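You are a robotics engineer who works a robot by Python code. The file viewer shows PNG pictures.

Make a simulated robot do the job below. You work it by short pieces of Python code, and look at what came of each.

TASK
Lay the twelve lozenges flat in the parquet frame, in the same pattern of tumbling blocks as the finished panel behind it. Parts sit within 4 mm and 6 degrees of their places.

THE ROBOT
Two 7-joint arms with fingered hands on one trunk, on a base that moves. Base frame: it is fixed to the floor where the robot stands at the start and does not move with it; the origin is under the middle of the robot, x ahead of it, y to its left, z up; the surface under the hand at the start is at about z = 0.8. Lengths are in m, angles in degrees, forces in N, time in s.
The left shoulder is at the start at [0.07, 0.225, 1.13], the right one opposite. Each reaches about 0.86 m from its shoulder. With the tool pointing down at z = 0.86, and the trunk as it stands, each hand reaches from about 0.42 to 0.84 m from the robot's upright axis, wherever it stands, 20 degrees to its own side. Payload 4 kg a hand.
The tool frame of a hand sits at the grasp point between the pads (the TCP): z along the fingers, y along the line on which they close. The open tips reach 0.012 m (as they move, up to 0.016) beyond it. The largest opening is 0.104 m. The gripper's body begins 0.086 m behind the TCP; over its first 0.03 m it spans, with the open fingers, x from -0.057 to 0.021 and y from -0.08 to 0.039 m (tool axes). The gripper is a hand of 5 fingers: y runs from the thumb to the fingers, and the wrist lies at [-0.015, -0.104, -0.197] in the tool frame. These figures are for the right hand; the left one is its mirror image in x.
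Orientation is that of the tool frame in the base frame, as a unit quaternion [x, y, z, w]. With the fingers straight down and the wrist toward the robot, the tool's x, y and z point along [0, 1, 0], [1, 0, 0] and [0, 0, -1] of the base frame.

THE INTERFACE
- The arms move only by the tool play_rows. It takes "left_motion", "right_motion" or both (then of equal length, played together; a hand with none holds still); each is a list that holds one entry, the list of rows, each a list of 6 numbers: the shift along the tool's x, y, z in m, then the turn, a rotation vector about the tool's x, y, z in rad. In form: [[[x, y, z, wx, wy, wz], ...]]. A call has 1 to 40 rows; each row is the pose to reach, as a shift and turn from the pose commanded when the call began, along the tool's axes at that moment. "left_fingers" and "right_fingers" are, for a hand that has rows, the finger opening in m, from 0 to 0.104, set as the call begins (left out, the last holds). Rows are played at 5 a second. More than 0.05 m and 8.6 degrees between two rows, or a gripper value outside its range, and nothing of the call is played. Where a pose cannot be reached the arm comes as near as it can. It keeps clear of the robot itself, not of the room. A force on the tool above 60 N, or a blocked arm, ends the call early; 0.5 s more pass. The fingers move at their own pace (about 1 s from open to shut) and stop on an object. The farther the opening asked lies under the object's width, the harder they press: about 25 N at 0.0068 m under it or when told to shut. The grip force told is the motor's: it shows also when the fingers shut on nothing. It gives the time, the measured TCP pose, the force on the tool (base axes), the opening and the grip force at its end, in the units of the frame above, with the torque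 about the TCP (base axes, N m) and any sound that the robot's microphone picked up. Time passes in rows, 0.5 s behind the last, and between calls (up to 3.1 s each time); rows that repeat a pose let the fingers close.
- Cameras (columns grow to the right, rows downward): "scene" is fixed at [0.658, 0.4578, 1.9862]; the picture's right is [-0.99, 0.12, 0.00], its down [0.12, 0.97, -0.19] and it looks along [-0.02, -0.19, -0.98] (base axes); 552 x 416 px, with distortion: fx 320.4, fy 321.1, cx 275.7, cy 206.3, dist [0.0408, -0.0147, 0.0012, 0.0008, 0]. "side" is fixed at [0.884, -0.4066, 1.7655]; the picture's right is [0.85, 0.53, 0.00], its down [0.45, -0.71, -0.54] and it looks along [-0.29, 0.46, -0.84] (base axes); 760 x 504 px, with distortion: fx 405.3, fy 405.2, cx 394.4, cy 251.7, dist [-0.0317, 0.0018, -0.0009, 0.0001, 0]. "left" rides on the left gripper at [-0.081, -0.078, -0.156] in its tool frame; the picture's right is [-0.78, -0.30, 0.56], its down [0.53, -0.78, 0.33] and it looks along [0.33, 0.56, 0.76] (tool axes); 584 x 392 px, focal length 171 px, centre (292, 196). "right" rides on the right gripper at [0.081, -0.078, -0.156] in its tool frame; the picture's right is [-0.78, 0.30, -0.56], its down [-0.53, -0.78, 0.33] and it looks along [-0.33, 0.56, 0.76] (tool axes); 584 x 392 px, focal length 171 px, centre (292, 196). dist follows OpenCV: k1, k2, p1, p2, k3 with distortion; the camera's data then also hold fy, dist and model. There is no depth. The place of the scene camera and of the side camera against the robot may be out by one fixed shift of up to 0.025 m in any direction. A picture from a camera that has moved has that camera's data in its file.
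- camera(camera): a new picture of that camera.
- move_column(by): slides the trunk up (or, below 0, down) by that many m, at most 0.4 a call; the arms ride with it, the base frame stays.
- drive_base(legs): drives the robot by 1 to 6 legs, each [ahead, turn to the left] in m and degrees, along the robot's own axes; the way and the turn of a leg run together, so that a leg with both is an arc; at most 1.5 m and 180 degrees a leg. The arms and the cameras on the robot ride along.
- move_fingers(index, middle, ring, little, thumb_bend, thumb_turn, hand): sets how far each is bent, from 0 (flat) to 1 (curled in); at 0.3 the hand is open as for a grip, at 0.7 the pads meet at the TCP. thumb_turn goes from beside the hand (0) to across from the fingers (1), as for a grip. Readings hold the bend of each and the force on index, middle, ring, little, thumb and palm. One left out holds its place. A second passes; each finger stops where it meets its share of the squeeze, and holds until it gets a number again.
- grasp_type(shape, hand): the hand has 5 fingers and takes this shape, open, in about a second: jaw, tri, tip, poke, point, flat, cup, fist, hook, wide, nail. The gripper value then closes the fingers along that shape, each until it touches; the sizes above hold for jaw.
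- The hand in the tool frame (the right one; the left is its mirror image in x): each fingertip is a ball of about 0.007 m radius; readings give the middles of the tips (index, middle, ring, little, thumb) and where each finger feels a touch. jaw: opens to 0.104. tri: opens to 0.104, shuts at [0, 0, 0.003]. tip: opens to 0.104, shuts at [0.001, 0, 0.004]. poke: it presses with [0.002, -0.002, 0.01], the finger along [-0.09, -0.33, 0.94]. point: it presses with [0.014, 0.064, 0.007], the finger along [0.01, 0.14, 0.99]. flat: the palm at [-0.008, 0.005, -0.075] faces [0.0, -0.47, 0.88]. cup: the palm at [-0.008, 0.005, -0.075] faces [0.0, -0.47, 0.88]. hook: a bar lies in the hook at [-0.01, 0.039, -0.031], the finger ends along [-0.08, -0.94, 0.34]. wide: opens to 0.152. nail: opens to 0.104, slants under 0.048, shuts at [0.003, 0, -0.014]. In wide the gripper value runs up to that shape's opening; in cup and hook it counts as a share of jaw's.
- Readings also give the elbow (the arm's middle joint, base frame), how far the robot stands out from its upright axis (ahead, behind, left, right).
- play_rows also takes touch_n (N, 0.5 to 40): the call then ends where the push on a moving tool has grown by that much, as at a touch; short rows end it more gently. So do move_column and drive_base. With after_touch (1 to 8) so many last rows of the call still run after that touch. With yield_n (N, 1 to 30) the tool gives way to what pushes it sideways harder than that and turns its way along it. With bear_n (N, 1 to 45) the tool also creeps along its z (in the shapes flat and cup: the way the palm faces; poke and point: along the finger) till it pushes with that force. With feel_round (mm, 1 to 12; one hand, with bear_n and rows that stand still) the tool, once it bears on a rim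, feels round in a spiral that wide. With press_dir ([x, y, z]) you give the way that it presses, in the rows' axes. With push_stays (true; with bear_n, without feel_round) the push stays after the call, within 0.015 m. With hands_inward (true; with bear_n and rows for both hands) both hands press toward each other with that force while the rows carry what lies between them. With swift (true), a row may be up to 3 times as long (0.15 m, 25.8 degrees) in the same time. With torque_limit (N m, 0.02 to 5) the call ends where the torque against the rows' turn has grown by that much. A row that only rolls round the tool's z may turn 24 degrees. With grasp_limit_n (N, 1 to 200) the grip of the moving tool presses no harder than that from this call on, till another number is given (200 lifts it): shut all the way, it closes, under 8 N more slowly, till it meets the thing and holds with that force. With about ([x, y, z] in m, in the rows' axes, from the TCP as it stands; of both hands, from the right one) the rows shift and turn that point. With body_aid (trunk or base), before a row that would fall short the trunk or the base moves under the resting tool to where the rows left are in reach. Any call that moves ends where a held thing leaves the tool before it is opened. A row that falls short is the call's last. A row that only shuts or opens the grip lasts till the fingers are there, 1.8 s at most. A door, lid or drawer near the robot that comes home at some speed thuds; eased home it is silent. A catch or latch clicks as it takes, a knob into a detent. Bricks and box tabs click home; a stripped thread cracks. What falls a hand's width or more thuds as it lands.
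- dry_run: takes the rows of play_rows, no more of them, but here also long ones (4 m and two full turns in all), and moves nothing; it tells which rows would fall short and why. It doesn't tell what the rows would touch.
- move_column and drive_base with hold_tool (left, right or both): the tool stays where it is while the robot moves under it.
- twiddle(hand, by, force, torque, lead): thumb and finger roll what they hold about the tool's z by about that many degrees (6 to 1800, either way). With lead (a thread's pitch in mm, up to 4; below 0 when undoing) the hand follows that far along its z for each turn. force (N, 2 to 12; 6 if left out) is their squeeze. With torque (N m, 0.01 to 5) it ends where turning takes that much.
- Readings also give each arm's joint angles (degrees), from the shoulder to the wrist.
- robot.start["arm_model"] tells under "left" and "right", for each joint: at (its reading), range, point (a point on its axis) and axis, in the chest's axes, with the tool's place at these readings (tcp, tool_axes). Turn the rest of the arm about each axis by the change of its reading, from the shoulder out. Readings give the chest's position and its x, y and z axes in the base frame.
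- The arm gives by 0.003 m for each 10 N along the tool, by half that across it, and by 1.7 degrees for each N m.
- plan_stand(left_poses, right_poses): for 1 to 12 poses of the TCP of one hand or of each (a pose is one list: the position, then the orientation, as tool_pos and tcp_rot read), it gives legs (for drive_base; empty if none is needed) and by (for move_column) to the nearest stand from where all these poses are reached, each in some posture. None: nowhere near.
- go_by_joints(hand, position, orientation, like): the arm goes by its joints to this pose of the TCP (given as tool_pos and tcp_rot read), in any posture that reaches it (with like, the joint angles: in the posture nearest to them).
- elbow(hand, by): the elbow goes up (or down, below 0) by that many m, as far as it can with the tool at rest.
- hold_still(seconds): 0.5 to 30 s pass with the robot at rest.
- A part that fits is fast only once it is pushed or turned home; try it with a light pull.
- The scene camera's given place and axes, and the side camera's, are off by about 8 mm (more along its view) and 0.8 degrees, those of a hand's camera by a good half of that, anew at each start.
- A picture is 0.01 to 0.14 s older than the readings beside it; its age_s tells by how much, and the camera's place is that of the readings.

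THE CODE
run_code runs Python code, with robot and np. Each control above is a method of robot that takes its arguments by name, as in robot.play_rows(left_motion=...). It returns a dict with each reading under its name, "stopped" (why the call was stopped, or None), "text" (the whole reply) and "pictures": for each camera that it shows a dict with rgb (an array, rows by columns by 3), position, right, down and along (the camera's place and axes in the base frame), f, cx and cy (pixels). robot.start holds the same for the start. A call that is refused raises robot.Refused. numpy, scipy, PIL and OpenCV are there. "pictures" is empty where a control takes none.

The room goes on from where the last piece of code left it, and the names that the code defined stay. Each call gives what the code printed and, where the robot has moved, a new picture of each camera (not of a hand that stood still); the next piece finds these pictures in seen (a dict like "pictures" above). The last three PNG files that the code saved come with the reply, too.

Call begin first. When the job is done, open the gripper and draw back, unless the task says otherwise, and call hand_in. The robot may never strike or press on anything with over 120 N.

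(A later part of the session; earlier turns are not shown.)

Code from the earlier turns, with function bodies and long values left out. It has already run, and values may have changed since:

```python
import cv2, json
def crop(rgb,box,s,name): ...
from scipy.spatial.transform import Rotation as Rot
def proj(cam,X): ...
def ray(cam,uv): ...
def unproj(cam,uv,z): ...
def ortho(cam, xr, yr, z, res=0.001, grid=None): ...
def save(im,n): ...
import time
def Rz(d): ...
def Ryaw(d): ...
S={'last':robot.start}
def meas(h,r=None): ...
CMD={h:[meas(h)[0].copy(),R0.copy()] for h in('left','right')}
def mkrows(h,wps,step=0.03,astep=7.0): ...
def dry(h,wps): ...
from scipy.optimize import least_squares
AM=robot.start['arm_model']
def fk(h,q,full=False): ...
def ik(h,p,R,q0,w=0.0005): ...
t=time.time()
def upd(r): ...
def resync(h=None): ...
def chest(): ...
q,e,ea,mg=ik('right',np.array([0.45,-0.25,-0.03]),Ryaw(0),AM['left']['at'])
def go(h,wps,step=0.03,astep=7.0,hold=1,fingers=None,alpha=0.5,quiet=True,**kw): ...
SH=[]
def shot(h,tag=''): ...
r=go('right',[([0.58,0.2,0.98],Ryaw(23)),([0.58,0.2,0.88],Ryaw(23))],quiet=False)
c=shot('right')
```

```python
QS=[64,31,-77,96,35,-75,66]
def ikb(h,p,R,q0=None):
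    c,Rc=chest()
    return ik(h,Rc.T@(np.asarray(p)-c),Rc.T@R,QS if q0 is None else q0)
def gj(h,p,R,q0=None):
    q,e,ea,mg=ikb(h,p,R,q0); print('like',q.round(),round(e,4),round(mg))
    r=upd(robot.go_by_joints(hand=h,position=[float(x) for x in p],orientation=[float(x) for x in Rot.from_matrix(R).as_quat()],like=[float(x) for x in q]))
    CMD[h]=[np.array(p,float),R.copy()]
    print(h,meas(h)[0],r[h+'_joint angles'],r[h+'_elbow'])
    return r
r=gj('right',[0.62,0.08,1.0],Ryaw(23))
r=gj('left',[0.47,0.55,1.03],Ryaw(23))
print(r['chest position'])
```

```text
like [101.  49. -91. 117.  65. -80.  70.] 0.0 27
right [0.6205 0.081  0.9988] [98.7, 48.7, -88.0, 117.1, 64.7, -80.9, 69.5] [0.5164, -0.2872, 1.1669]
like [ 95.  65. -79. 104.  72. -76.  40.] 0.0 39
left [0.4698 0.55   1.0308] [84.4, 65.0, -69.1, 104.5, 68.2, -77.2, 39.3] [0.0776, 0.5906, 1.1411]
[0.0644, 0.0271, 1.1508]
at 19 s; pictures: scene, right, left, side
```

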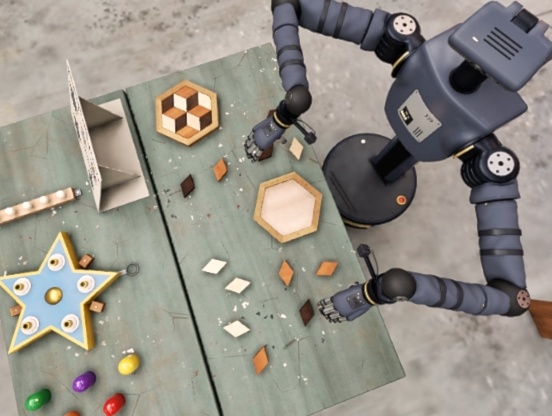

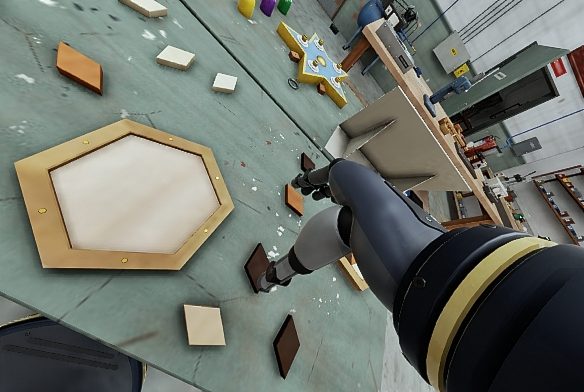

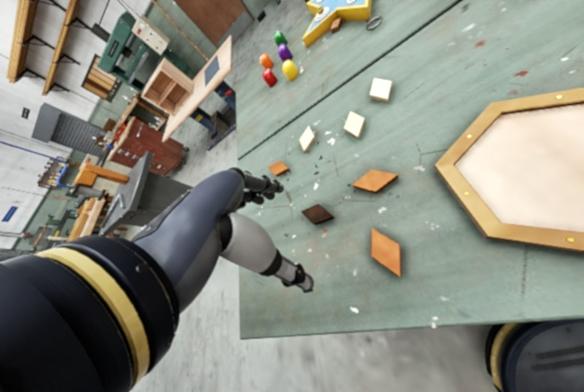

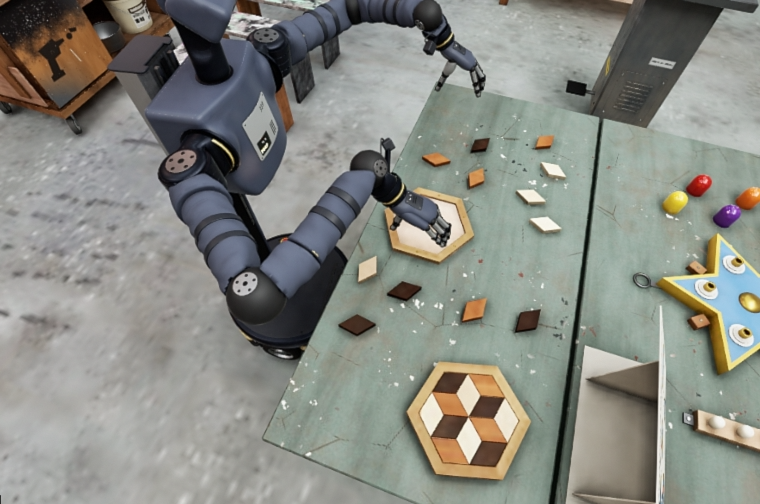

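```python
def Rtilt(yaw,ax=0,ay=0): return Ryaw(yaw)@Rot.from_rotvec(np.radians([ax,ay,0])).as_matrix()
CAL={'right':[],'left':[]}
poses=[([0.62,0.20,0.90],Ryaw(23)),([0.62,0.24,0.87],Ryaw(55)),([0.60,0.26,0.88],Ryaw(90)),([0.58,0.28,0.92],Ryaw(115)),([0.66,0.25,0.95],Ryaw(60)),([0.64,0.17,0.88],Ryaw(0)),([0.64,0.15,0.90],Ryaw(-25))]
for p,R in poses:
    r=go('right',[(p,R)],hold=2,quiet=False)
    CAL['right'].append(shot('right'))
def montage(ims,n=2):
    ims=list(ims)
    while len(ims)%n: ims.append(np.zeros_like(ims[0]))
    return np.vstack([np.hstack(ims[i:i+n]) for i in range(0,len(ims),n)])
save(montage([c['rgb'] for c in CAL['right']],3),'a.png')
```

```text
right pos [0.6177 0.2006 0.8992] err mm [-2.3  0.6 -0.8] deg [ 0.1  -0.06 -0.1 ] F [-0.3, -0.3, -0.2] gap 0.1036 q [85.6, 27.1, -93.7, 101.2, 48.6, -76.6, 79.7]
right pos [0.6217 0.2398 0.8706] err mm [ 1.7 -0.2  0.6] deg [-0.14 -0.07  0.17] F [0.7, -0.3, -0.3] gap 0.1036 q [82.7, 26.7, -94.2, 91.7, 58.8, -53.1, 42.9]
right pos [0.6006 0.2606 0.8789] err mm [ 0.6  0.6 -1.1] deg [-0.23  0.34 -0.34] F [-0.5, 0.3, -0.8] gap 0.1036 q [80.6, 24.0, -89.4, 81.1, 90.7, -49.0, -14.0]
right pos [0.5792 0.279  0.9207] err mm [-0.8 -1.   0.7] deg [ 0.07 -0.34 -0.07] F [0.1, 1.0, 0.4] gap 0.1036 q [83.2, 16.8, -83.7, 70.5, 107.4, -64.0, -45.0]
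right pos [0.6597 0.2507 0.95  ] err mm [-0.3  0.7  0. ] deg [0.   0.   0.27] F [-0.9, -0.5, 0.2] gap 0.1036 q [91.5, 24.9, -92.7, 82.4, 76.7, -53.8, 25.3]
right pos [0.6397 0.1693 0.8805] err mm [-0.3 -0.7  0.5] deg [ 0.08 -0.24  0.32] F [-0.9, -0.2, 0.7] gap 0.1036 q [85.3, 25.2, -96.7, 97.8, 47.7, -87.3, 99.3]
right pos [0.6401 0.1505 0.8994] err mm [ 0.1  0.5 -0.6] deg [-0.03  0.25  0.  ] F [-0.7, 0.2, -0.8] gap 0.1036 q [84.6, 21.3, -92.2, 93.2, 52.1, -104.0, 116.5]
at 31 s; pictures: scene, right, side, a.png
```

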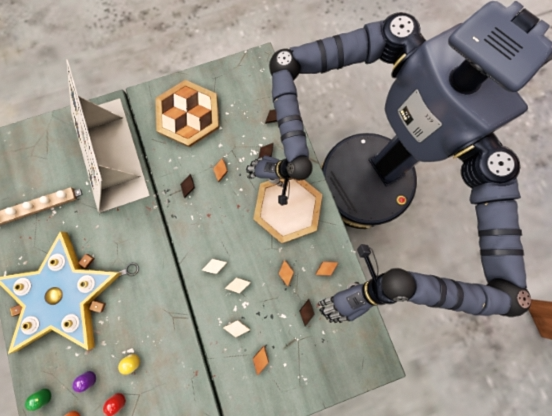

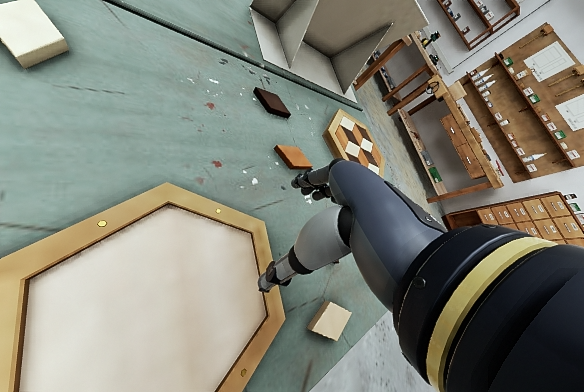

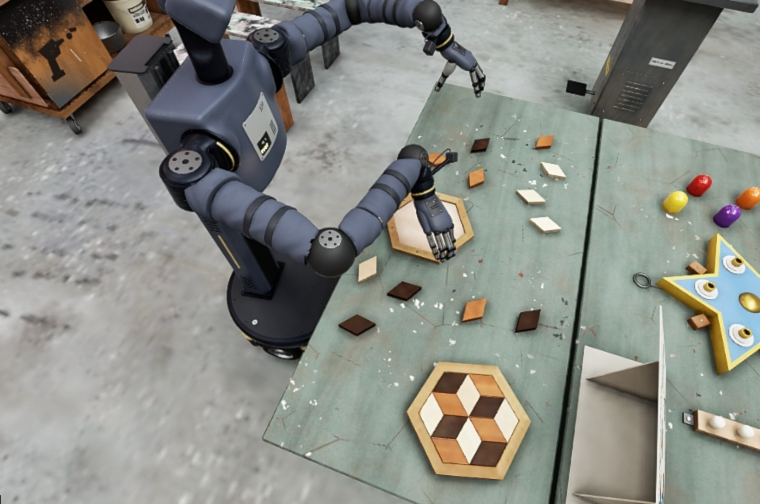

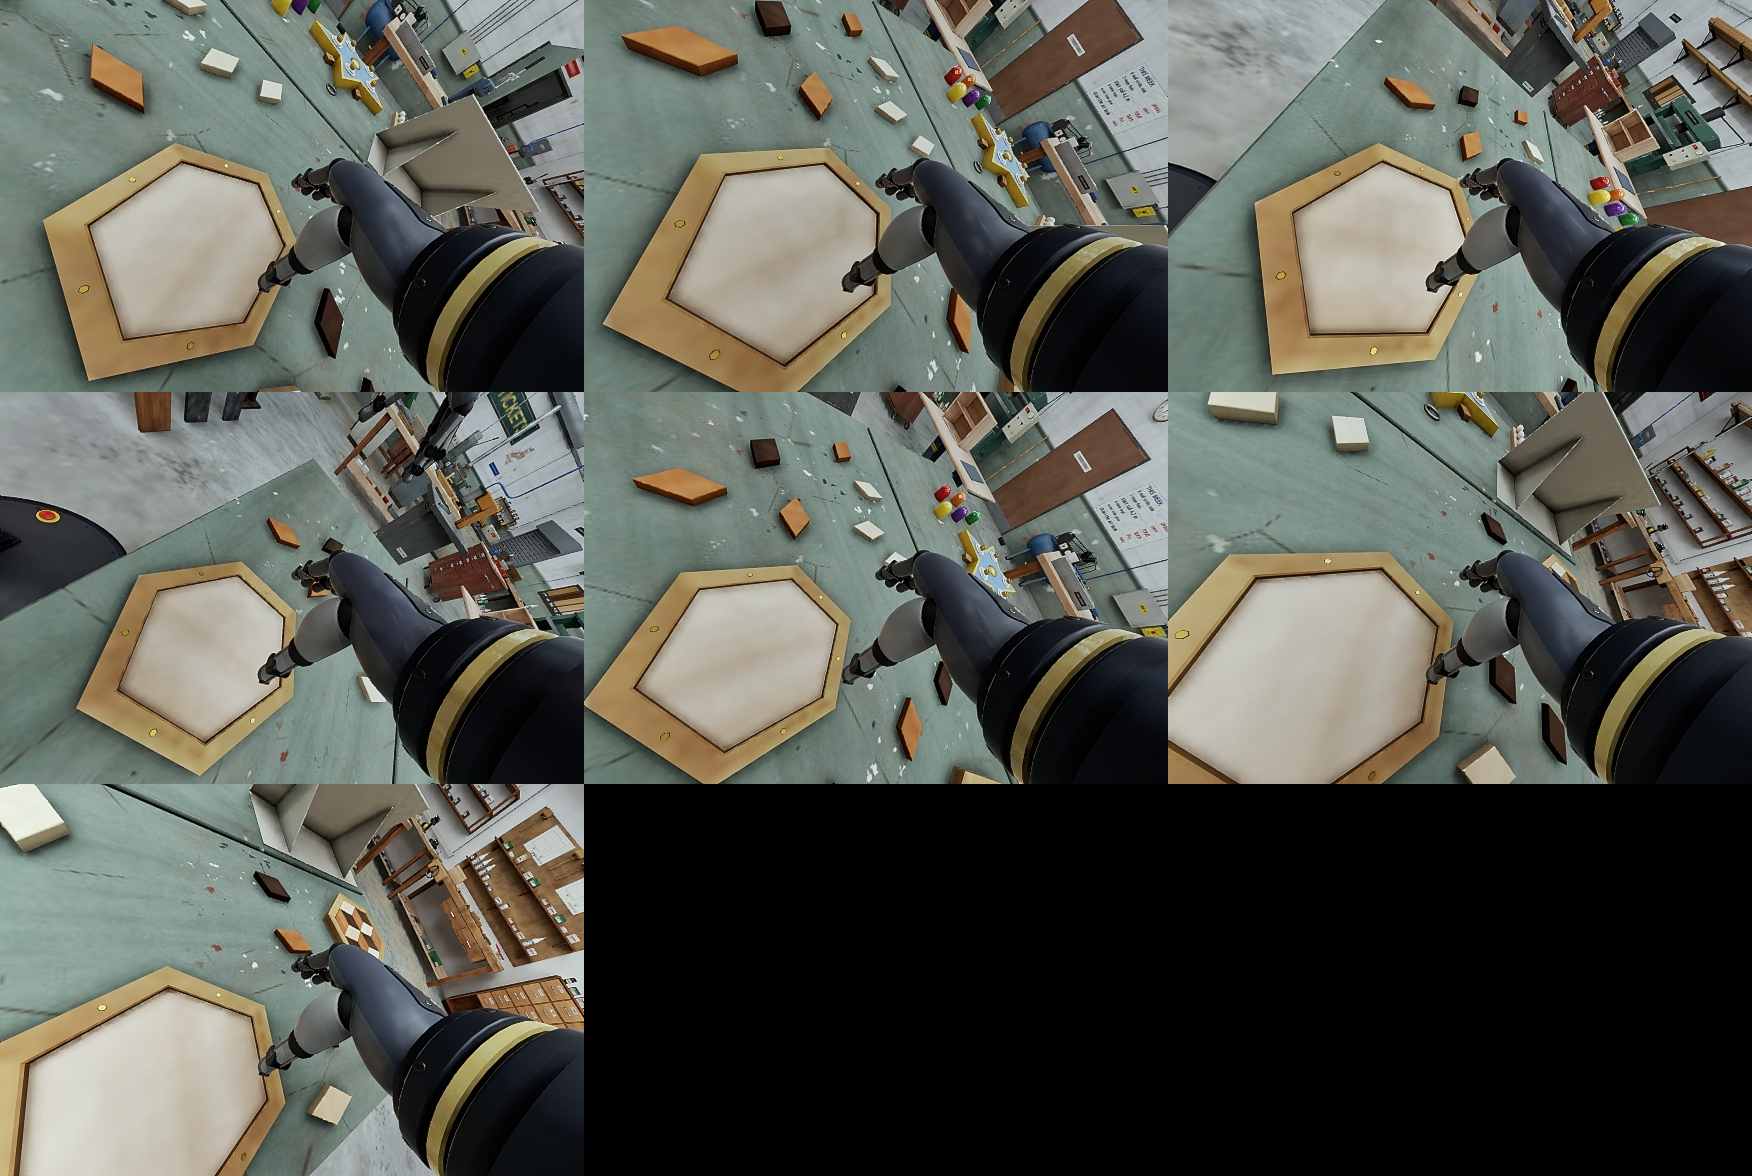

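```python
save(montage([ortho(c,(0.43,0.74),(0.10,0.41),0.805,0.0006) for c in CAL['right'][:6]],3),'a.png')
crop(CAL['right'][1]['rgb'],(0,0,330,392),4,'b.png')
for c in CAL['right']:
    Rc=np.stack([c['right'],c['down'],c['along']],1)
    print(c['tR'].T@(c['position']-c['tp']), (c['tR'].T@Rc).ravel(), c['f'])
```

```text
[ 0.0815 -0.078  -0.157 ] [-0.7755 -0.5361 -0.3333  0.2968 -0.7756  0.5571 -0.5572  0.3332  0.7606] 171.2
[ 0.0814 -0.0763 -0.1566] [-0.7781 -0.5334 -0.3316  0.2967 -0.7775  0.5544 -0.5535  0.3329  0.7633] 171.2
[ 0.0815 -0.078  -0.1575] [-0.7761 -0.5338 -0.3359  0.2936 -0.7771  0.5567 -0.5582  0.3334  0.7598] 171.2
[ 0.0797 -0.0761 -0.1566] [-0.7783 -0.5332 -0.3317  0.2951 -0.7769  0.5562 -0.5542  0.335   0.762 ] 171.2
[ 0.081  -0.0778 -0.1556] [-0.7768 -0.5332 -0.3352  0.2943 -0.7779  0.5553 -0.5568  0.3327  0.7611] 171.2
[ 0.0814 -0.0788 -0.1554] [-0.7762 -0.5351 -0.3336  0.2946 -0.7756  0.5582 -0.5574  0.335   0.7596] 171.2
[ 0.0832 -0.0774 -0.1556] [-0.7742 -0.5364 -0.336   0.2975 -0.7768  0.555  -0.5588  0.3297  0.761 ] 171.2
at 31 s; pictures: a.png, b.png
```

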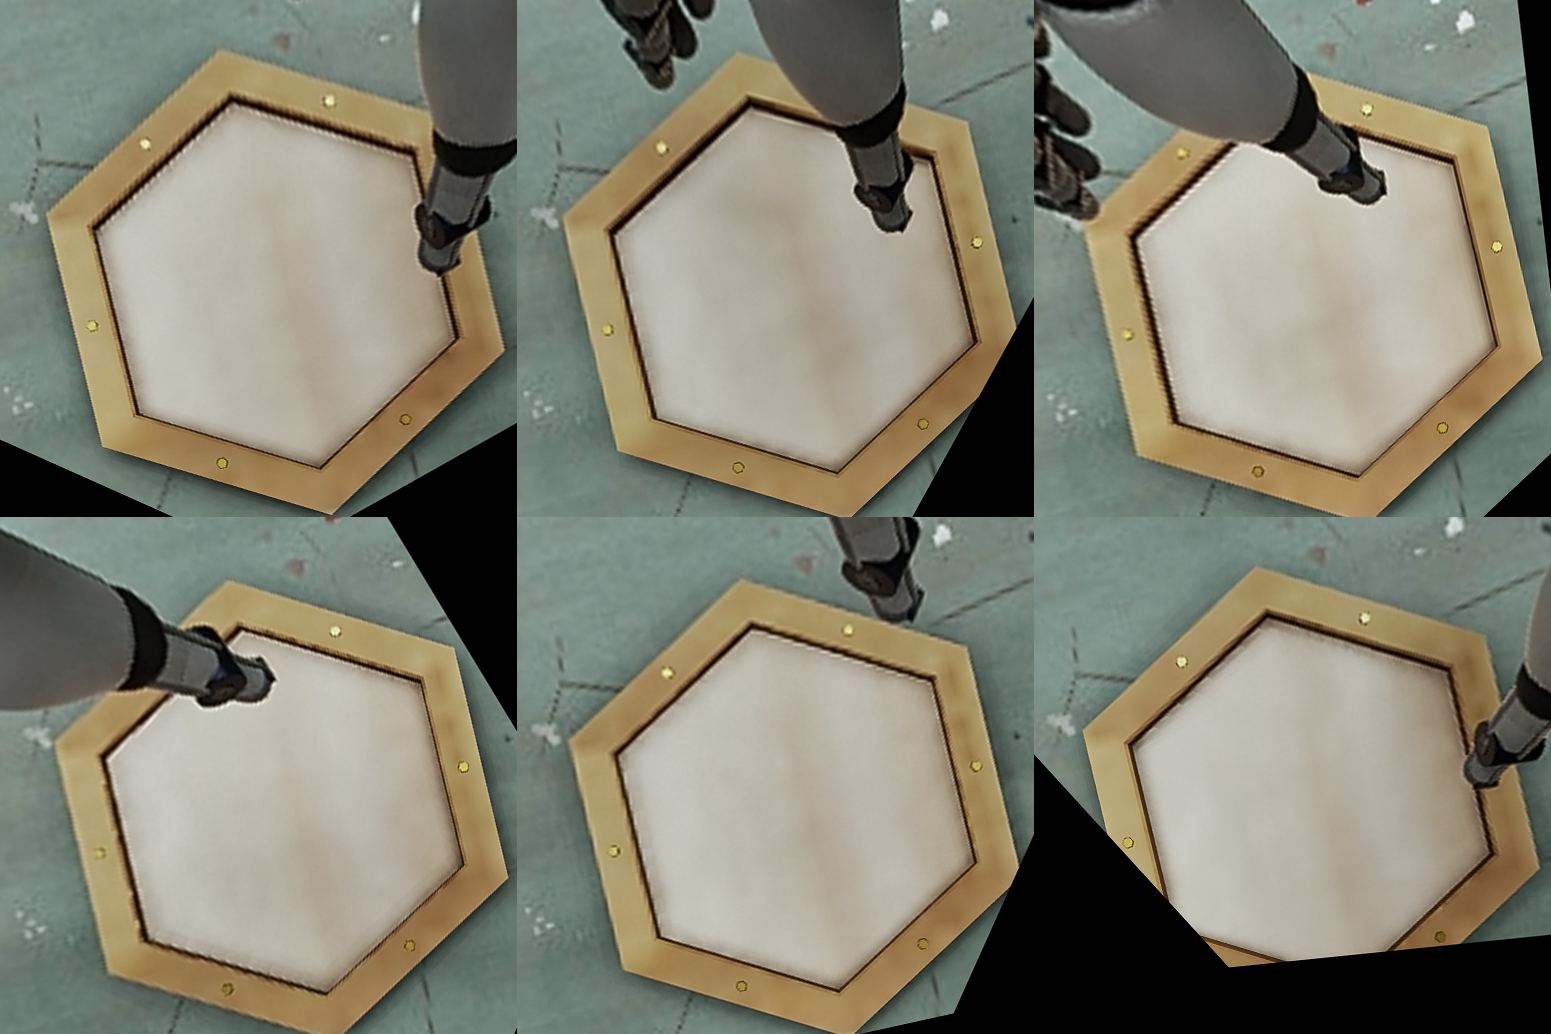

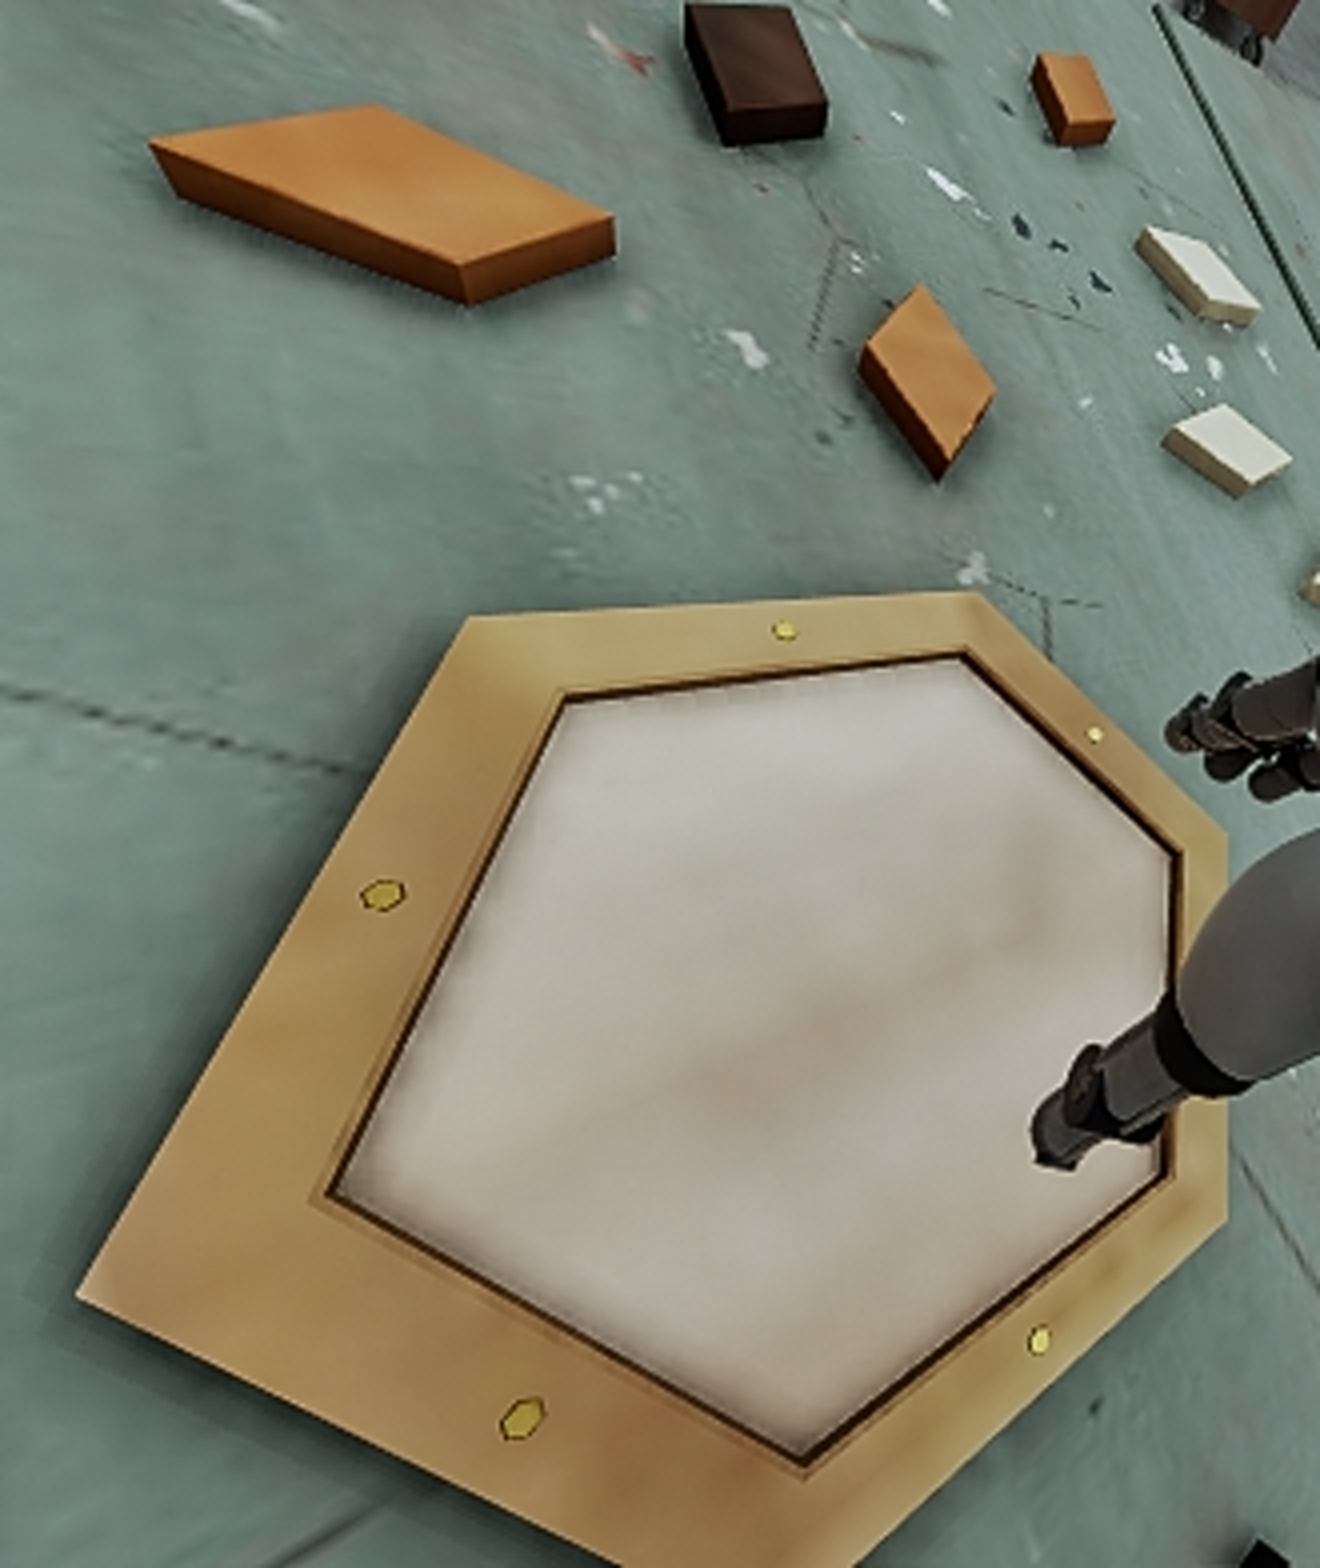

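```python
poses=[([0.64,0.17,0.92],Rtilt(23,-20,0)),([0.62,0.20,0.92],Rtilt(40,0,20)),([0.64,0.22,0.92],Rtilt(40,15,-15)),([0.62,0.22,0.92],Rtilt(70,-20,-20)),([0.66,0.21,0.93],Ryaw(35)),([0.62,-0.05,1.0],Ryaw(23))]
for p,R in poses:
    r=go('right',[(p,R)],hold=2,quiet=False)
    CAL['right'].append(shot('right'))
poses=[([0.58,0.36,0.95],Ryaw(23)),([0.60,0.33,0.90],Ryaw(23)),([0.62,0.30,0.88],Ryaw(-10)),([0.62,0.27,0.88],Ryaw(-40)),([0.60,0.24,0.92],Ryaw(-65)),([0.56,0.35,0.90],Ryaw(55)),
([0.60,0.34,0.92],Rtilt(23,-20,0)),([0.60,0.31,0.92],Rtilt(5,0,-20)),([0.62,0.31,0.92],Rtilt(5,15,15)),([0.61,0.28,0.92],Rtilt(-25,-20,20)),([0.63,0.32,0.93],Ryaw(10)),([0.50,0.52,1.0],Ryaw(23))]
for p,R in poses:
    r=go('left',[(p,R)],hold=2,quiet=False)
    CAL['left'].append(shot('left'))
save(montage([c['rgb'] for c in CAL['right'][7:]],3),'a.png')
save(montage([c['rgb'] for c in CAL['left']],3),'b.png')
```

```text
right pos [0.6401 0.1697 0.9205] err mm [ 0.1 -0.3  0.5] deg [ 0.23  0.01 -0.26] F [-0.3, -0.1, 0.1] gap 0.1036 q [90.3, 34.8, -104.9, 114.7, 25.1, -74.2, 95.9]
right pos [0.6203 0.2009 0.9183] err mm [ 0.3  0.9 -1.7] deg [ 0.03 -0.17 -0.3 ] F [0.3, -0.9, 0.2] gap 0.1036 q [92.0, 38.9, -100.9, 100.0, 71.1, -41.9, 59.4]
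right pos [0.6408 0.2179 0.9202] err mm [ 0.8 -2.1  0.2] deg [ 0.12 -0.05  0.09] F [-0.4, -0.2, 0.1] gap 0.1036 q [100.3, 12.7, -108.6, 79.0, 76.7, -71.7, 48.1]
right pos [0.6197 0.2206 0.9206] err mm [-0.3  0.6  0.6] deg [ 0.13  0.15 -0.18] F [0.2, -0.1, -0.1] gap 0.1036 q [93.7, 35.9, -110.2, 111.2, 22.2, -41.0, 59.7]
right pos [0.6601 0.2089 0.9295] err mm [ 0.1 -1.1 -0.5] deg [-0.11 -0.2   0.13] F [-0.9, 0.2, -0.1] gap 0.1036 q [97.9, 27.3, -105.5, 93.0, 62.7, -57.8, 64.8]
right pos [ 0.62   -0.0488  0.9991] err mm [ 0.   1.2 -0.9] deg [-0.03  0.16  0.16] F [-0.3, 0.9, -0.1] gap 0.1036 q [111.1, 73.2, -104.8, 127.4, 67.1, -69.2, 58.8]
left pos [0.5794 0.3597 0.9516] err mm [-0.6 -0.3  1.6] deg [ 0.13  0.19 -0.  ] F [0.0, 0.3, -0.8] gap 0.1039 q [79.0, 34.3, -76.9, 100.7, 48.7, -82.7, 65.1]
left pos [0.6005 0.3292 0.8996] err mm [ 0.5 -0.8 -0.4] deg [-0.22 -0.13  0.16] F [-0.1, 0.6, 0.2] gap 0.1039 q [75.5, 28.5, -80.8, 95.7, 43.1, -78.7, 68.9]
left pos [0.6206 0.2997 0.8784] err mm [ 0.6 -0.3 -1.6] deg [-0.32  0.03 -0.02] F [0.3, -0.2, 0.3] gap 0.1039 q [75.0, 28.5, -82.5, 88.1, 58.1, -57.0, 32.2]
left pos [0.6194 0.2702 0.88  ] err mm [-0.6  0.2  0. ] deg [-0.11 -0.3   0.2 ] F [-0.6, 0.9, -0.1] gap 0.1039 q [74.3, 25.1, -79.3, 78.8, 83.2, -54.7, -12.6]
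left pos [0.5994 0.2413 0.9211] err mm [-0.6  1.3  1.1] deg [ 0.    0.   -0.07] F [0.5, 0.2, 0.1] gap 0.1039 q [76.2, 21.1, -74.1, 74.5, 97.5, -67.3, -40.0]
left pos [0.5604 0.3503 0.899 ] err mm [ 0.4  0.3 -1. ] deg [ 0.    0.   -0.31] F [-0.2, -0.4, 0.5] gap 0.1039 q [74.8, 26.1, -81.0, 98.6, 40.2, -101.5, 98.5]
left pos [0.6002 0.3381 0.9199] err mm [ 0.2 -1.9 -0.1] deg [0.25 0.21 0.09] F [0.0, -0.4, 0.0] gap 0.1039 q [77.6, 33.8, -90.0, 108.3, 21.5, -76.1, 84.6]
left pos [0.6015 0.3108 0.9221] err mm [1.5 0.8 2.1] deg [-0.19  0.17  0.01] F [0.3, 1.0, 0.6] gap 0.1039 q [79.8, 38.2, -84.7, 94.6, 69.4, -49.8, 50.0]
left pos [0.618  0.3107 0.9197] err mm [-2.   0.7 -0.3] deg [0.14 0.21 0.2 ] F [-0.4, 0.0, -0.4] gap 0.1039 q [91.0, 14.6, -94.9, 75.8, 66.6, -79.6, 42.0]
left pos [0.6097 0.2801 0.9197] err mm [-0.3  0.1 -0.3] deg [-0.12  0.14 -0.41] F [0.8, 0.1, 0.2] gap 0.1039 q [82.2, 36.1, -97.2, 107.9, 24.4, -43.8, 47.9]
left pos [0.6308 0.3192 0.9314] err mm [ 0.8 -0.8  1.4] deg [0.24 0.1  0.02] F [0.1, -0.3, 0.0] gap 0.1039 q [86.3, 26.9, -90.4, 88.6, 56.7, -65.2, 56.7]
left pos [0.5001 0.5217 0.9987] err mm [ 0.1  1.7 -1.3] deg [ 0.35 -0.09  0.16] F [1.4, 0.3, -0.7] gap 0.1039 q [89.0, 60.6, -82.3, 104.0, 65.1, -70.3, 46.9]
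at 67 s; pictures: scene, right, left, side, a.png, b.png
```

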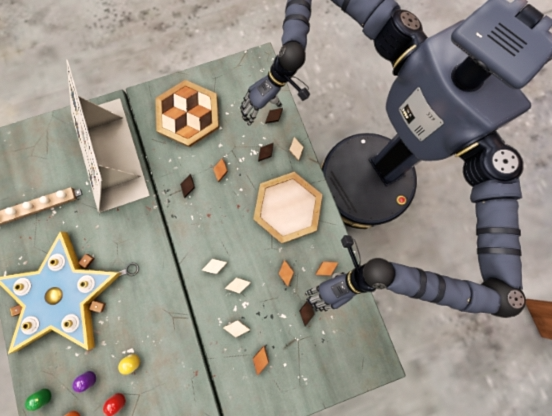

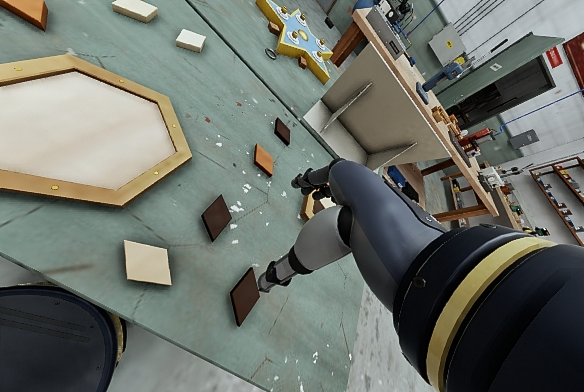

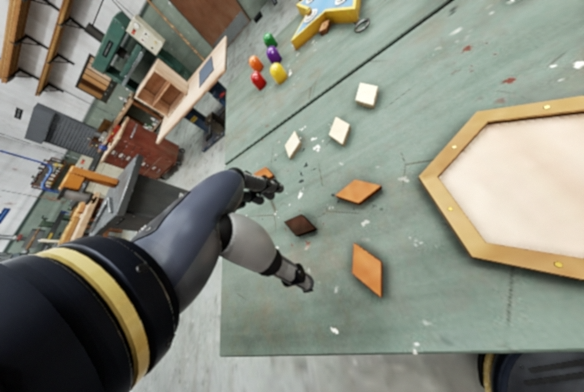

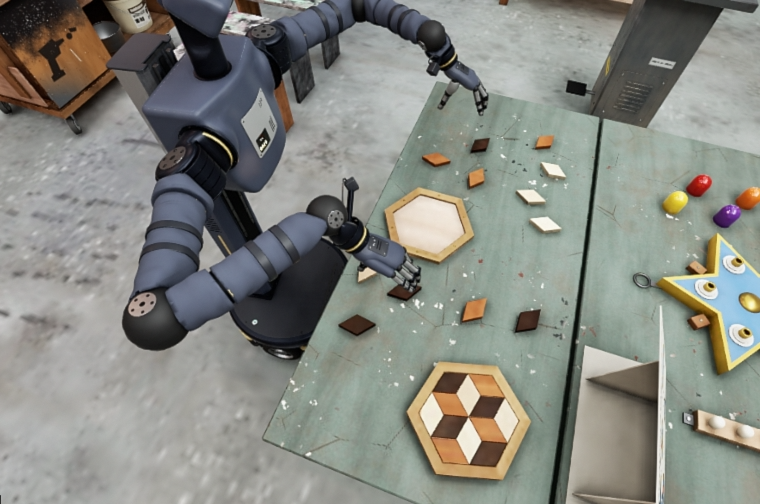

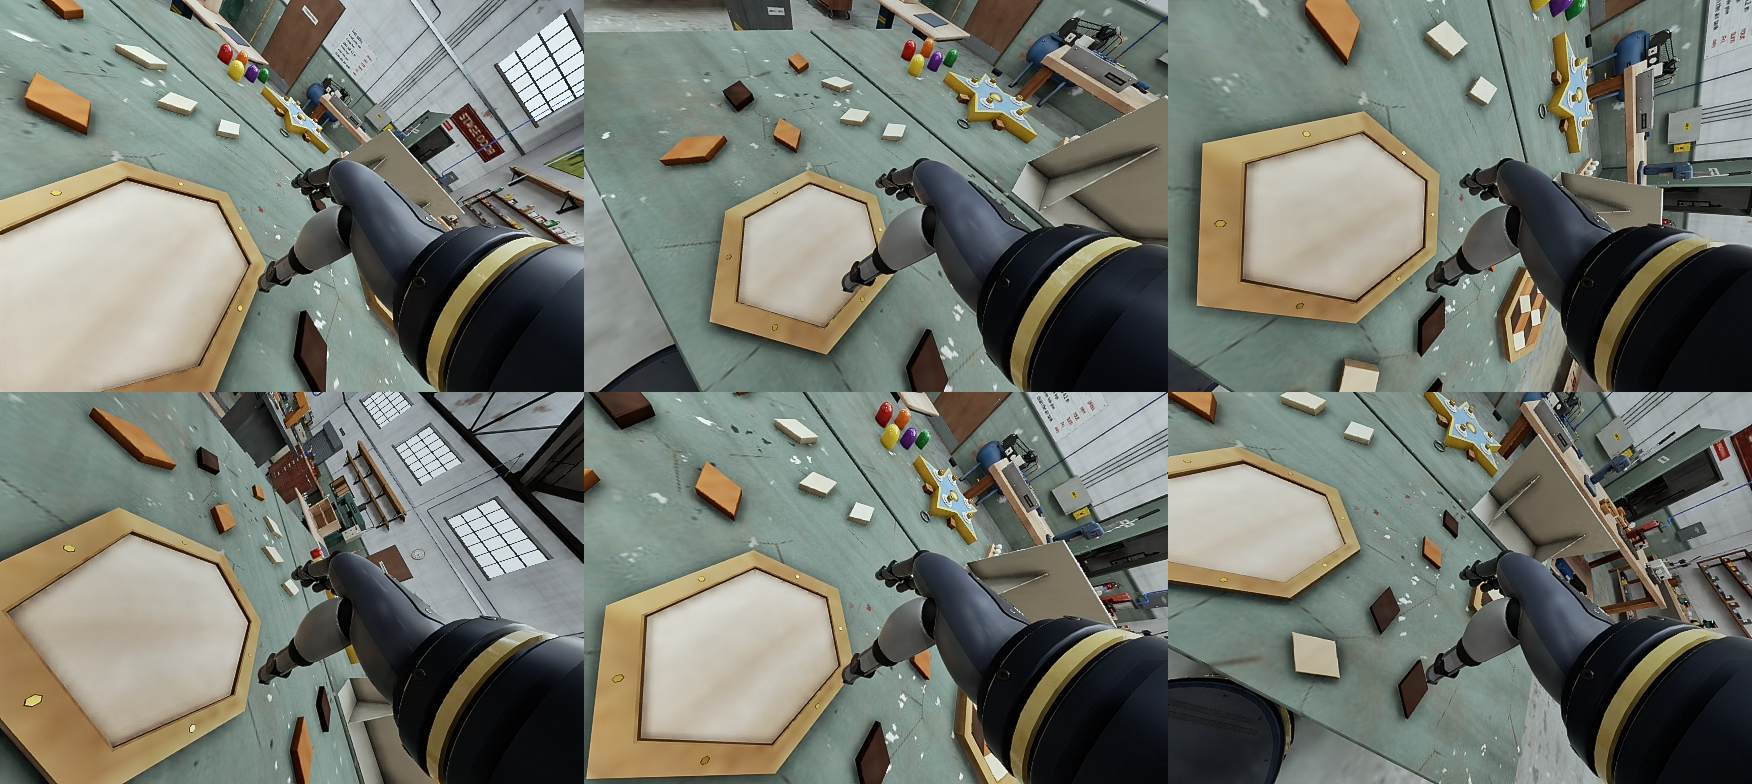

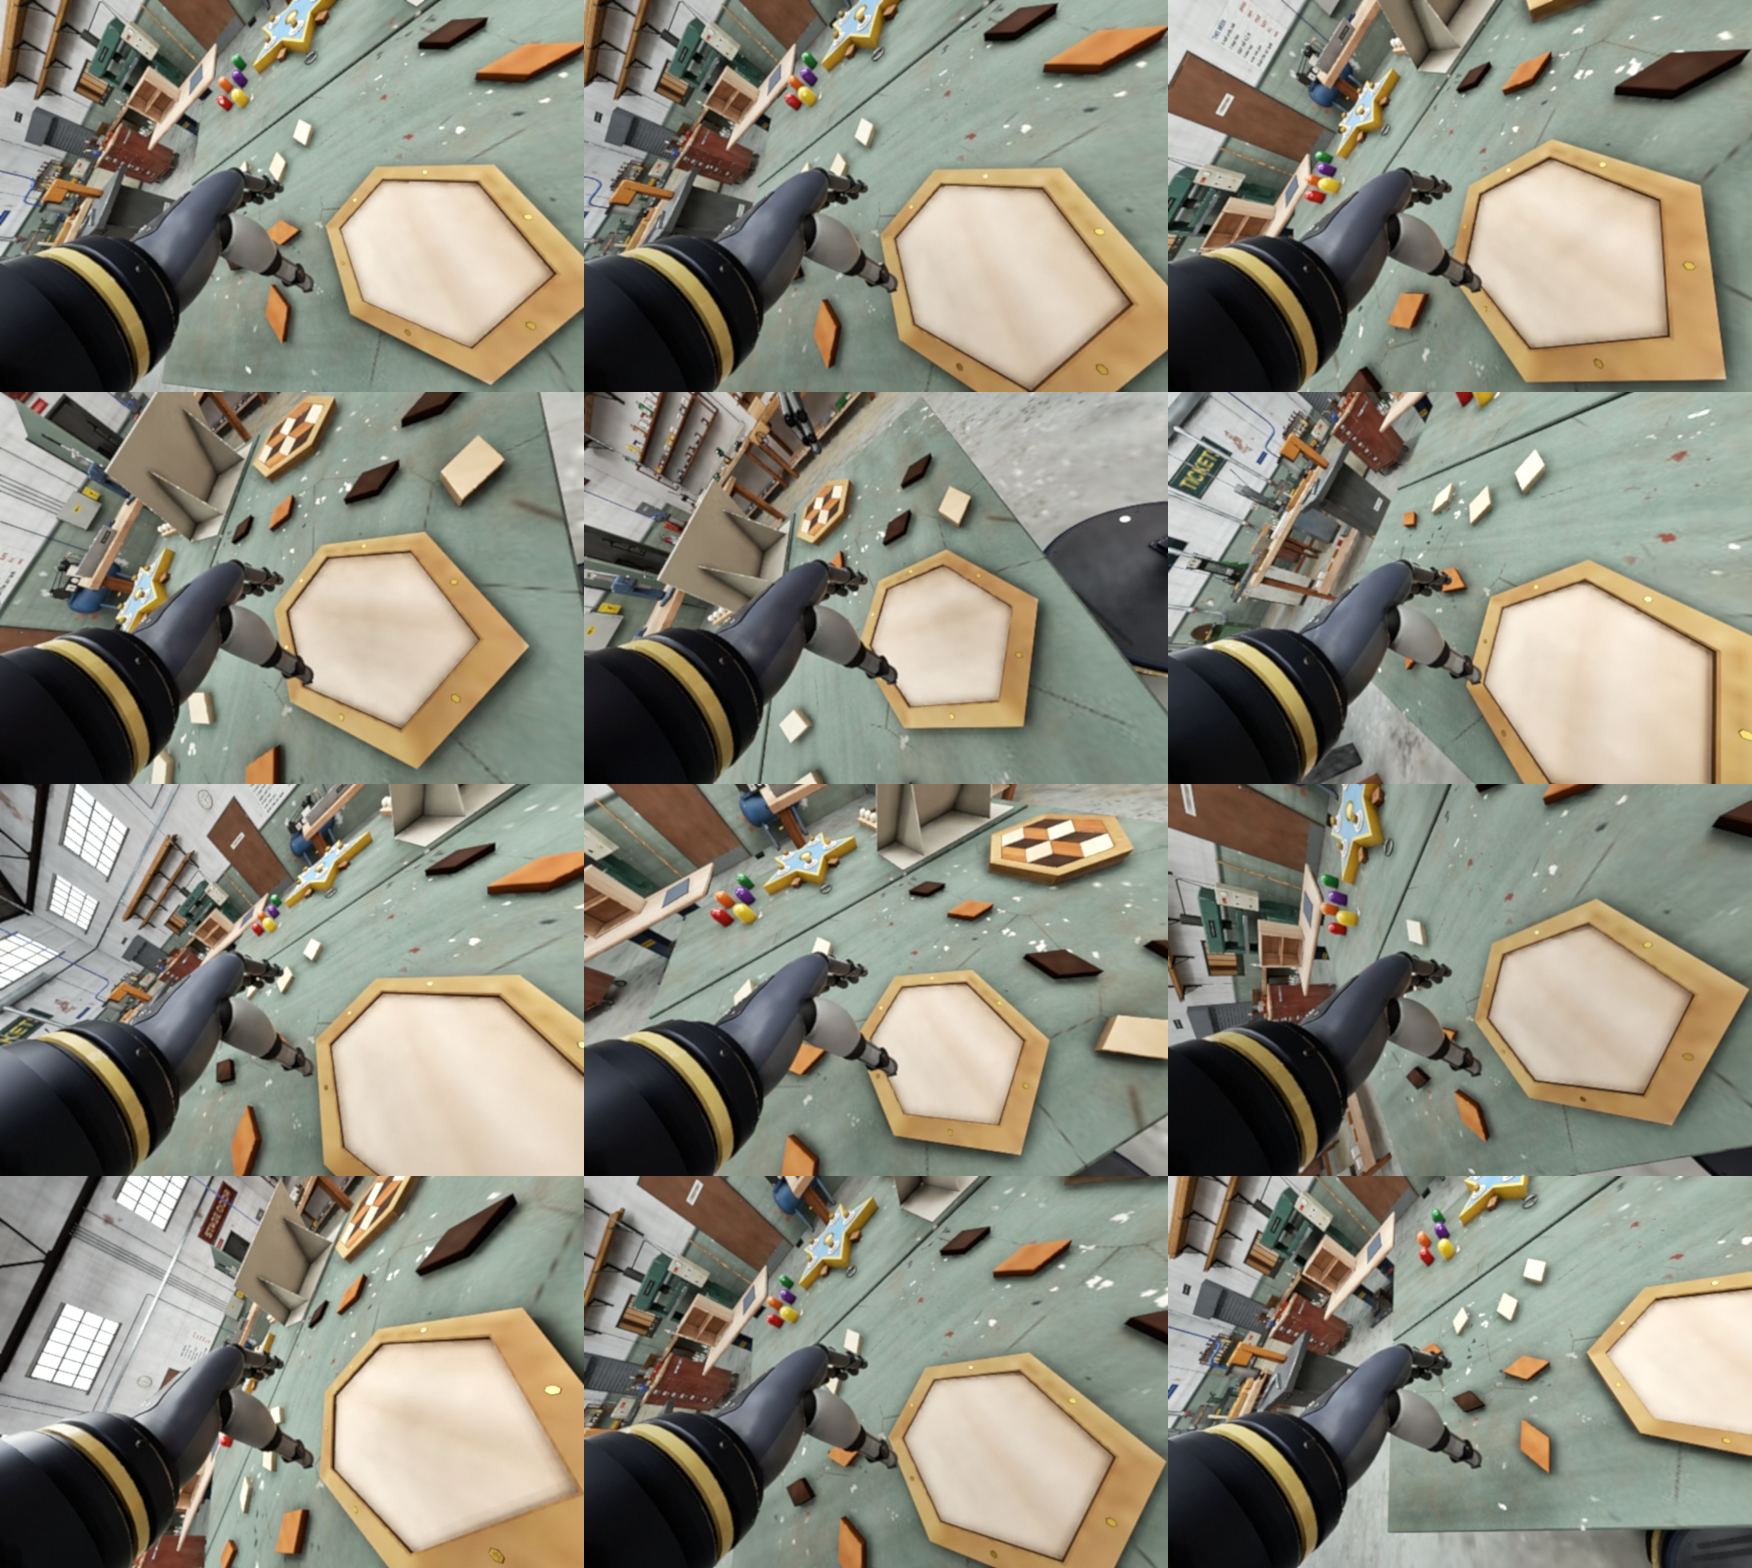

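```python
from scipy import ndimage as ndi
MNT={}
for h in('right','left'):
    ts=[];Rs=[]
    for c in CAL[h]:
        Rc=np.stack([c['right'],c['down'],c['along']],1)
        ts.append(c['tR'].T@(c['position']-c['tp'])); Rs.append(c['tR'].T@Rc)
    MNT[h]=(np.mean(ts,0),Rot.from_matrix(np.array(Rs)).mean().as_matrix()); print(h,MNT[h][0],np.std(ts,0))
HE={'right':np.zeros(6),'left':np.zeros(6)}   # correction in the camera frame
def rawR(c): return Rot.from_matrix(np.stack([c['right'],c['down'],c['along']],1)).as_matrix()
def corr(c,he=None,d=None):
    he=HE[c['h']] if he is None else he
    R=rawR(c); p=c['position']
    if d is not None:   # per-picture tool pose error: shift, and turn about the TCP (base axes)
        D=Rot.from_rotvec(d[3:]).as_matrix(); p=c['tp']+D@(p-c['tp'])+d[:3]; R=D@R
    p=p+R@he[:3]; R=R@Rot.from_rotvec(he[3:6]).as_matrix()
    o=dict(c); o.update(position=p,right=R[:,0],down=R[:,1],along=R[:,2]); o['cx']=c['cx']-0.5; o['cy']=c['cy']-0.5
    return o
def hexv(cx,cy,yaw,A,z):
    a=np.radians(yaw+30+60*np.arange(6)); r=A/np.cos(np.pi/6)
    return np.stack([cx+r*np.cos(a),cy+r*np.sin(a),np.full(6,z)],1)
def feat(c,kind):
    k='f_'+kind
    if k not in c:
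        im=c['rgb'].astype(np.float32)
        c[k]={'rb':im[...,0]-im[...,2],'lum':im.mean(2),'b':im[...,2],'rg':im[...,0]-im[...,1]}[kind]
    return c[k]
def samp(F,uv): return ndi.map_coordinates(F,[uv[...,1],uv[...,0]],order=1,mode='nearest')
def edgepts(c,cam,A,B,inside,kind,sign,w,n=14,thr=12,trim=0.08,mask=None):
    # points where the feature rises (sign +1) going from outside to the inside
    t=np.linspace(trim,1-trim,n)[:,None]; X=A+(B-A)*t
    if np.any((X-cam['position'])@cam['along']<0.03): return np.zeros((0,2))
    uv=proj(cam,X); e=uv[-1]-uv[0]; e/=np.linalg.norm(e); nn=np.array([-e[1],e[0]])
    mid=(A+B)/2; ins=mid+(inside-mid)*0.05
    if (proj(cam,ins)-proj(cam,mid))@nn<0: nn=-nn
    s=np.arange(-w-2,w+2.01,0.25); F=feat(c,kind); out=[]
    H,W=F.shape
    for p in uv:
        if not(w+3<p[0]<W-w-4 and w+3<p[1]<H-w-4): continue
        if mask is not None and mask[int(p[1]),int(p[0])]: continue
        pr=np.mean([samp(F,p+e*k+s[:,None]*nn) for k in(-1,0,1)],0)
        g=ndi.gaussian_filter1d(pr,2.5,order=1)*4*sign
        i=np.argmax(g[8:-8])+8
        if g[i]<thr or i==8 or i==len(g)-9: continue
        off=0.5*(g[i-1]-g[i+1])/(g[i-1]-2*g[i]+g[i+1]-1e-9)
        out.append(p+nn*(s[i]+0.25*off))
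    return np.array(out).reshape(-1,2)
def lineres(cam,A,B,pts):
    a,b=proj(cam,np.array([A,B])); e=(b-a)/np.linalg.norm(b-a)
    return (pts-a)@np.array([-e[1],e[0]])
HM={}
for h in('right','left'):
    st=np.array([c['rgb'] for c in CAL[h]]).astype(np.float32).mean(3)
    m=(st.std(0)<14)&(st.mean(0)<125)
    m=ndi.binary_opening(m,iterations=1); lab,nl=ndi.label(m); 
    m=ndi.binary_dilation(ndi.binary_fill_holes(m),iterations=6); HM[h]=m
FR=np.array([0.578,0.253,-16.5,0.1185,0.808,0.0955,0.802])  # cx cy yaw Aout ztop Ain zfloor
def frame_obs(c,cam,FR,w,mask,inner=True):
    obs=[]; vo=hexv(*FR[:3],FR[3],FR[4]); vi=hexv(*FR[:3],FR[5],FR[6]); ctr=np.array([FR[0],FR[1],FR[4]])
    for k in range(6):
        nrm=(vo[k]+vo[(k+1)%6])/2-ctr; nrm/=np.linalg.norm(nrm)
        dd=(cam['position']-ctr)@nrm
        if dd<FR[3]-0.002:
            p=edgepts(c,cam,vo[k],vo[(k+1)%6],ctr,'rb',1,w,mask=mask)
            if len(p): obs.append((0,k,p))
        if inner and dd<FR[5]-0.07:
            p=edgepts(c,cam,vi[k],vi[(k+1)%6],np.r_[ctr[:2],FR[6]],'lum',1,w,thr=20,mask=mask)
            if len(p): obs.append((1,k,p))
    return obs
def frame_res(cam,FR,obs):
    V=[hexv(*FR[:3],FR[3],FR[4]),hexv(*FR[:3],FR[5],FR[6])]
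    return np.concatenate([lineres(cam,V[t][k],V[t][(k+1)%6],p) for t,k,p in obs]+[np.zeros(0)])
ALL=CAL['right']+CAL['left']; DD=np.zeros((len(ALL),6))
from scipy.sparse import lil_matrix
def bundle(w,perimg):
    global FR,DD
    OB=[frame_obs(c,corr(c,d=DD[i]),FR,w,HM[c['h']]) for i,c in enumerate(ALL)]
    def f(x):
        fr=x[:7]; he={'right':x[7:13],'left':x[13:19]}; d=x[19:].reshape(-1,6) if perimg else DD*0
        r=[frame_res(corr(c,he[c['h']],d[i]),fr,OB[i])/0.4 for i,c in enumerate(ALL)]
        r=np.concatenate(r); r=np.sign(r)*np.sqrt(2*np.log1p(r*r/2)) if perimg else np.sign(r)*np.sqrt(18*np.log1p(r*r/18))
        pri=[x[7:19]/np.tile([.005]*3+[.01]*3,2)]
        if perimg: pri.append((d/np.array([.0007]*3+[.003]*3)).ravel())
        return np.concatenate([r]+pri)
    x0=np.r_[FR,HE['right'],HE['left']]
    if perimg: x0=np.r_[x0,DD.ravel()]
    sc=np.full(len(x0),0.001); sc[2]=0.3
    s=least_squares(f,x0,x_scale=sc,max_nfev=12)
    FR=s.x[:7]; HE['right']=s.x[7:13]; HE['left']=s.x[13:19]
    if perimg: DD=s.x[19:].reshape(-1,6)
    rr=np.concatenate([frame_res(corr(c,d=DD[i]),FR,OB[i]) for i,c in enumerate(ALL)])
    print('FR',FR,'\nHE',HE,'med res',np.median(abs(rr)),len(rr))
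    return s
t=time.time()
bundle(9,False); bundle(4,False); s=bundle(3,True)
print((DD*1000).round(1)); print(time.time()-t)
print('sd',np.sqrt(np.diag(np.linalg.inv(s.jac.T@s.jac)))[:19]*1000)
```

```text
right [ 0.0815 -0.0774 -0.1563] [0.0008 0.0009 0.001 ]
left [-0.0808 -0.0774 -0.1561] [0.0007 0.0011 0.0006]
FR [  0.5695   0.2391 -17.1087   0.1181   0.8168   0.0951   0.8093] 
HE {'right': array([ 0.0046,  0.0032,  0.0019, -0.0056, -0.0022,  0.0068]), 'left': array([ 0.0068, -0.0002, -0.0077,  0.0067,  0.0034,  0.0078])} med res 0.27695015490027697 2328
FR [  0.5694   0.2392 -17.193    0.118    0.8171   0.0953   0.8092] 
HE {'right': array([ 0.0044,  0.0029,  0.0019, -0.0057, -0.0016,  0.007 ]), 'left': array([ 0.0061, -0.0001, -0.0078,  0.0073,  0.0052,  0.0083])} med res 0.2845584180437164 2912
FR [  0.5697   0.2392 -17.0002   0.1182   0.817    0.0953   0.8094] 
HE {'right': array([ 0.0039,  0.0026,  0.0013, -0.0045,  0.0004,  0.0034]), 'left': array([ 0.0059, -0.0012, -0.0074,  0.0027,  0.0051,  0.0071])} med res 0.06785140776645668 2901
[[ 0.1  0.2 -0.9 -0.5 -1.4 -0.9]
 [-0.1 -0.3 -0.4 -0.5 -2.   0.4]
 [ 0.2  0.4 -0.6  0.4 -0.8  0.4]
 [ 0.3 -0.5  0.2 -2.  -0.7  0.6]
 [ 0.6  0.4  0.4  0.8  0.9  0.9]
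 [ 0.3  0.4  0.   0.9 -0.6  0.5]
 [-0.3 -0.7  0.6 -0.9  0.9 -0.3]
 [-0.1 -0.   0.7  1.   1.1  0.6]
 [-0.1 -0.4  0.2 -1.6  0.8 -0.5]
 [ 0.4 -0.1  0.3  0.7 -0.9  0.9]
 [-0.8 -0.7 -0.3 -0.7  1.2 -0.4]
 [ 0.1  0.6 -0.8  0.7  0.3 -0.8]
 [-0.1  0.2  0.1  1.1 -0.5 -0.4]
 [ 0.3 -0.2  0.2 -1.1 -0.1 -0.5]
 [-0.1 -0.7 -0.1 -2.3  1.2 -1.4]
 [ 0.2  0.4  0.3  0.7 -0.6  0.1]
 [-0.8  0.4  0.5  0.4 -0.8  1.5]
 [-0.4  0.4 -0.7  0.5 -0.5 -0.8]
 [-0.   0.3  0.  -0.7  1.4  0.4]
 [ 0.1  0.  -0.3 -0.5 -1.5 -0.5]
 [ 0.1  0.3 -0.5  3.4 -0.9  0.2]
 [-1.   0.1 -0.2 -0.7  0.3  0.2]
 [ 0.5 -0.5  1.4 -1.1 -1.3  0.6]
 [ 1.   0.1 -0.  -1.3 -1.1 -0.1]
 [-0.2 -0.2 -0.1 -0.3  0.9 -0.8]]
52.94604516029358
sd [  0.2816   0.28   132.3777   0.3358   0.7495   0.2722   0.7585   0.6093   0.5027   0.7391   1.7664   1.3916   1.8811   0.6316   0.5328   0.741    1.8226   1.4439
   1.9278]
at 67 s; pictures: none, as the robot has not moved
```

```python
for i,c in enumerate(ALL): c['d']=DD[i]
def cc(c): return corr(c,d=c.get('d'))
save(ortho(cc(CAL['right'][12]),(0.42,1.0),(-0.25,0.35),0.817,0.0007,0.05),'a.png')
save(ortho(cc(CAL['right'][8]),(0.38,1.0),(0.3,0.9),0.817,0.0007,0.05),'b.png')
save(ortho(cc(CAL['left'][11]),(0.38,1.0),(0.3,0.9),0.817,0.0007,0.05),'c.png')
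```

```text
at 67 s; pictures: a.png, b.png, c.png
```

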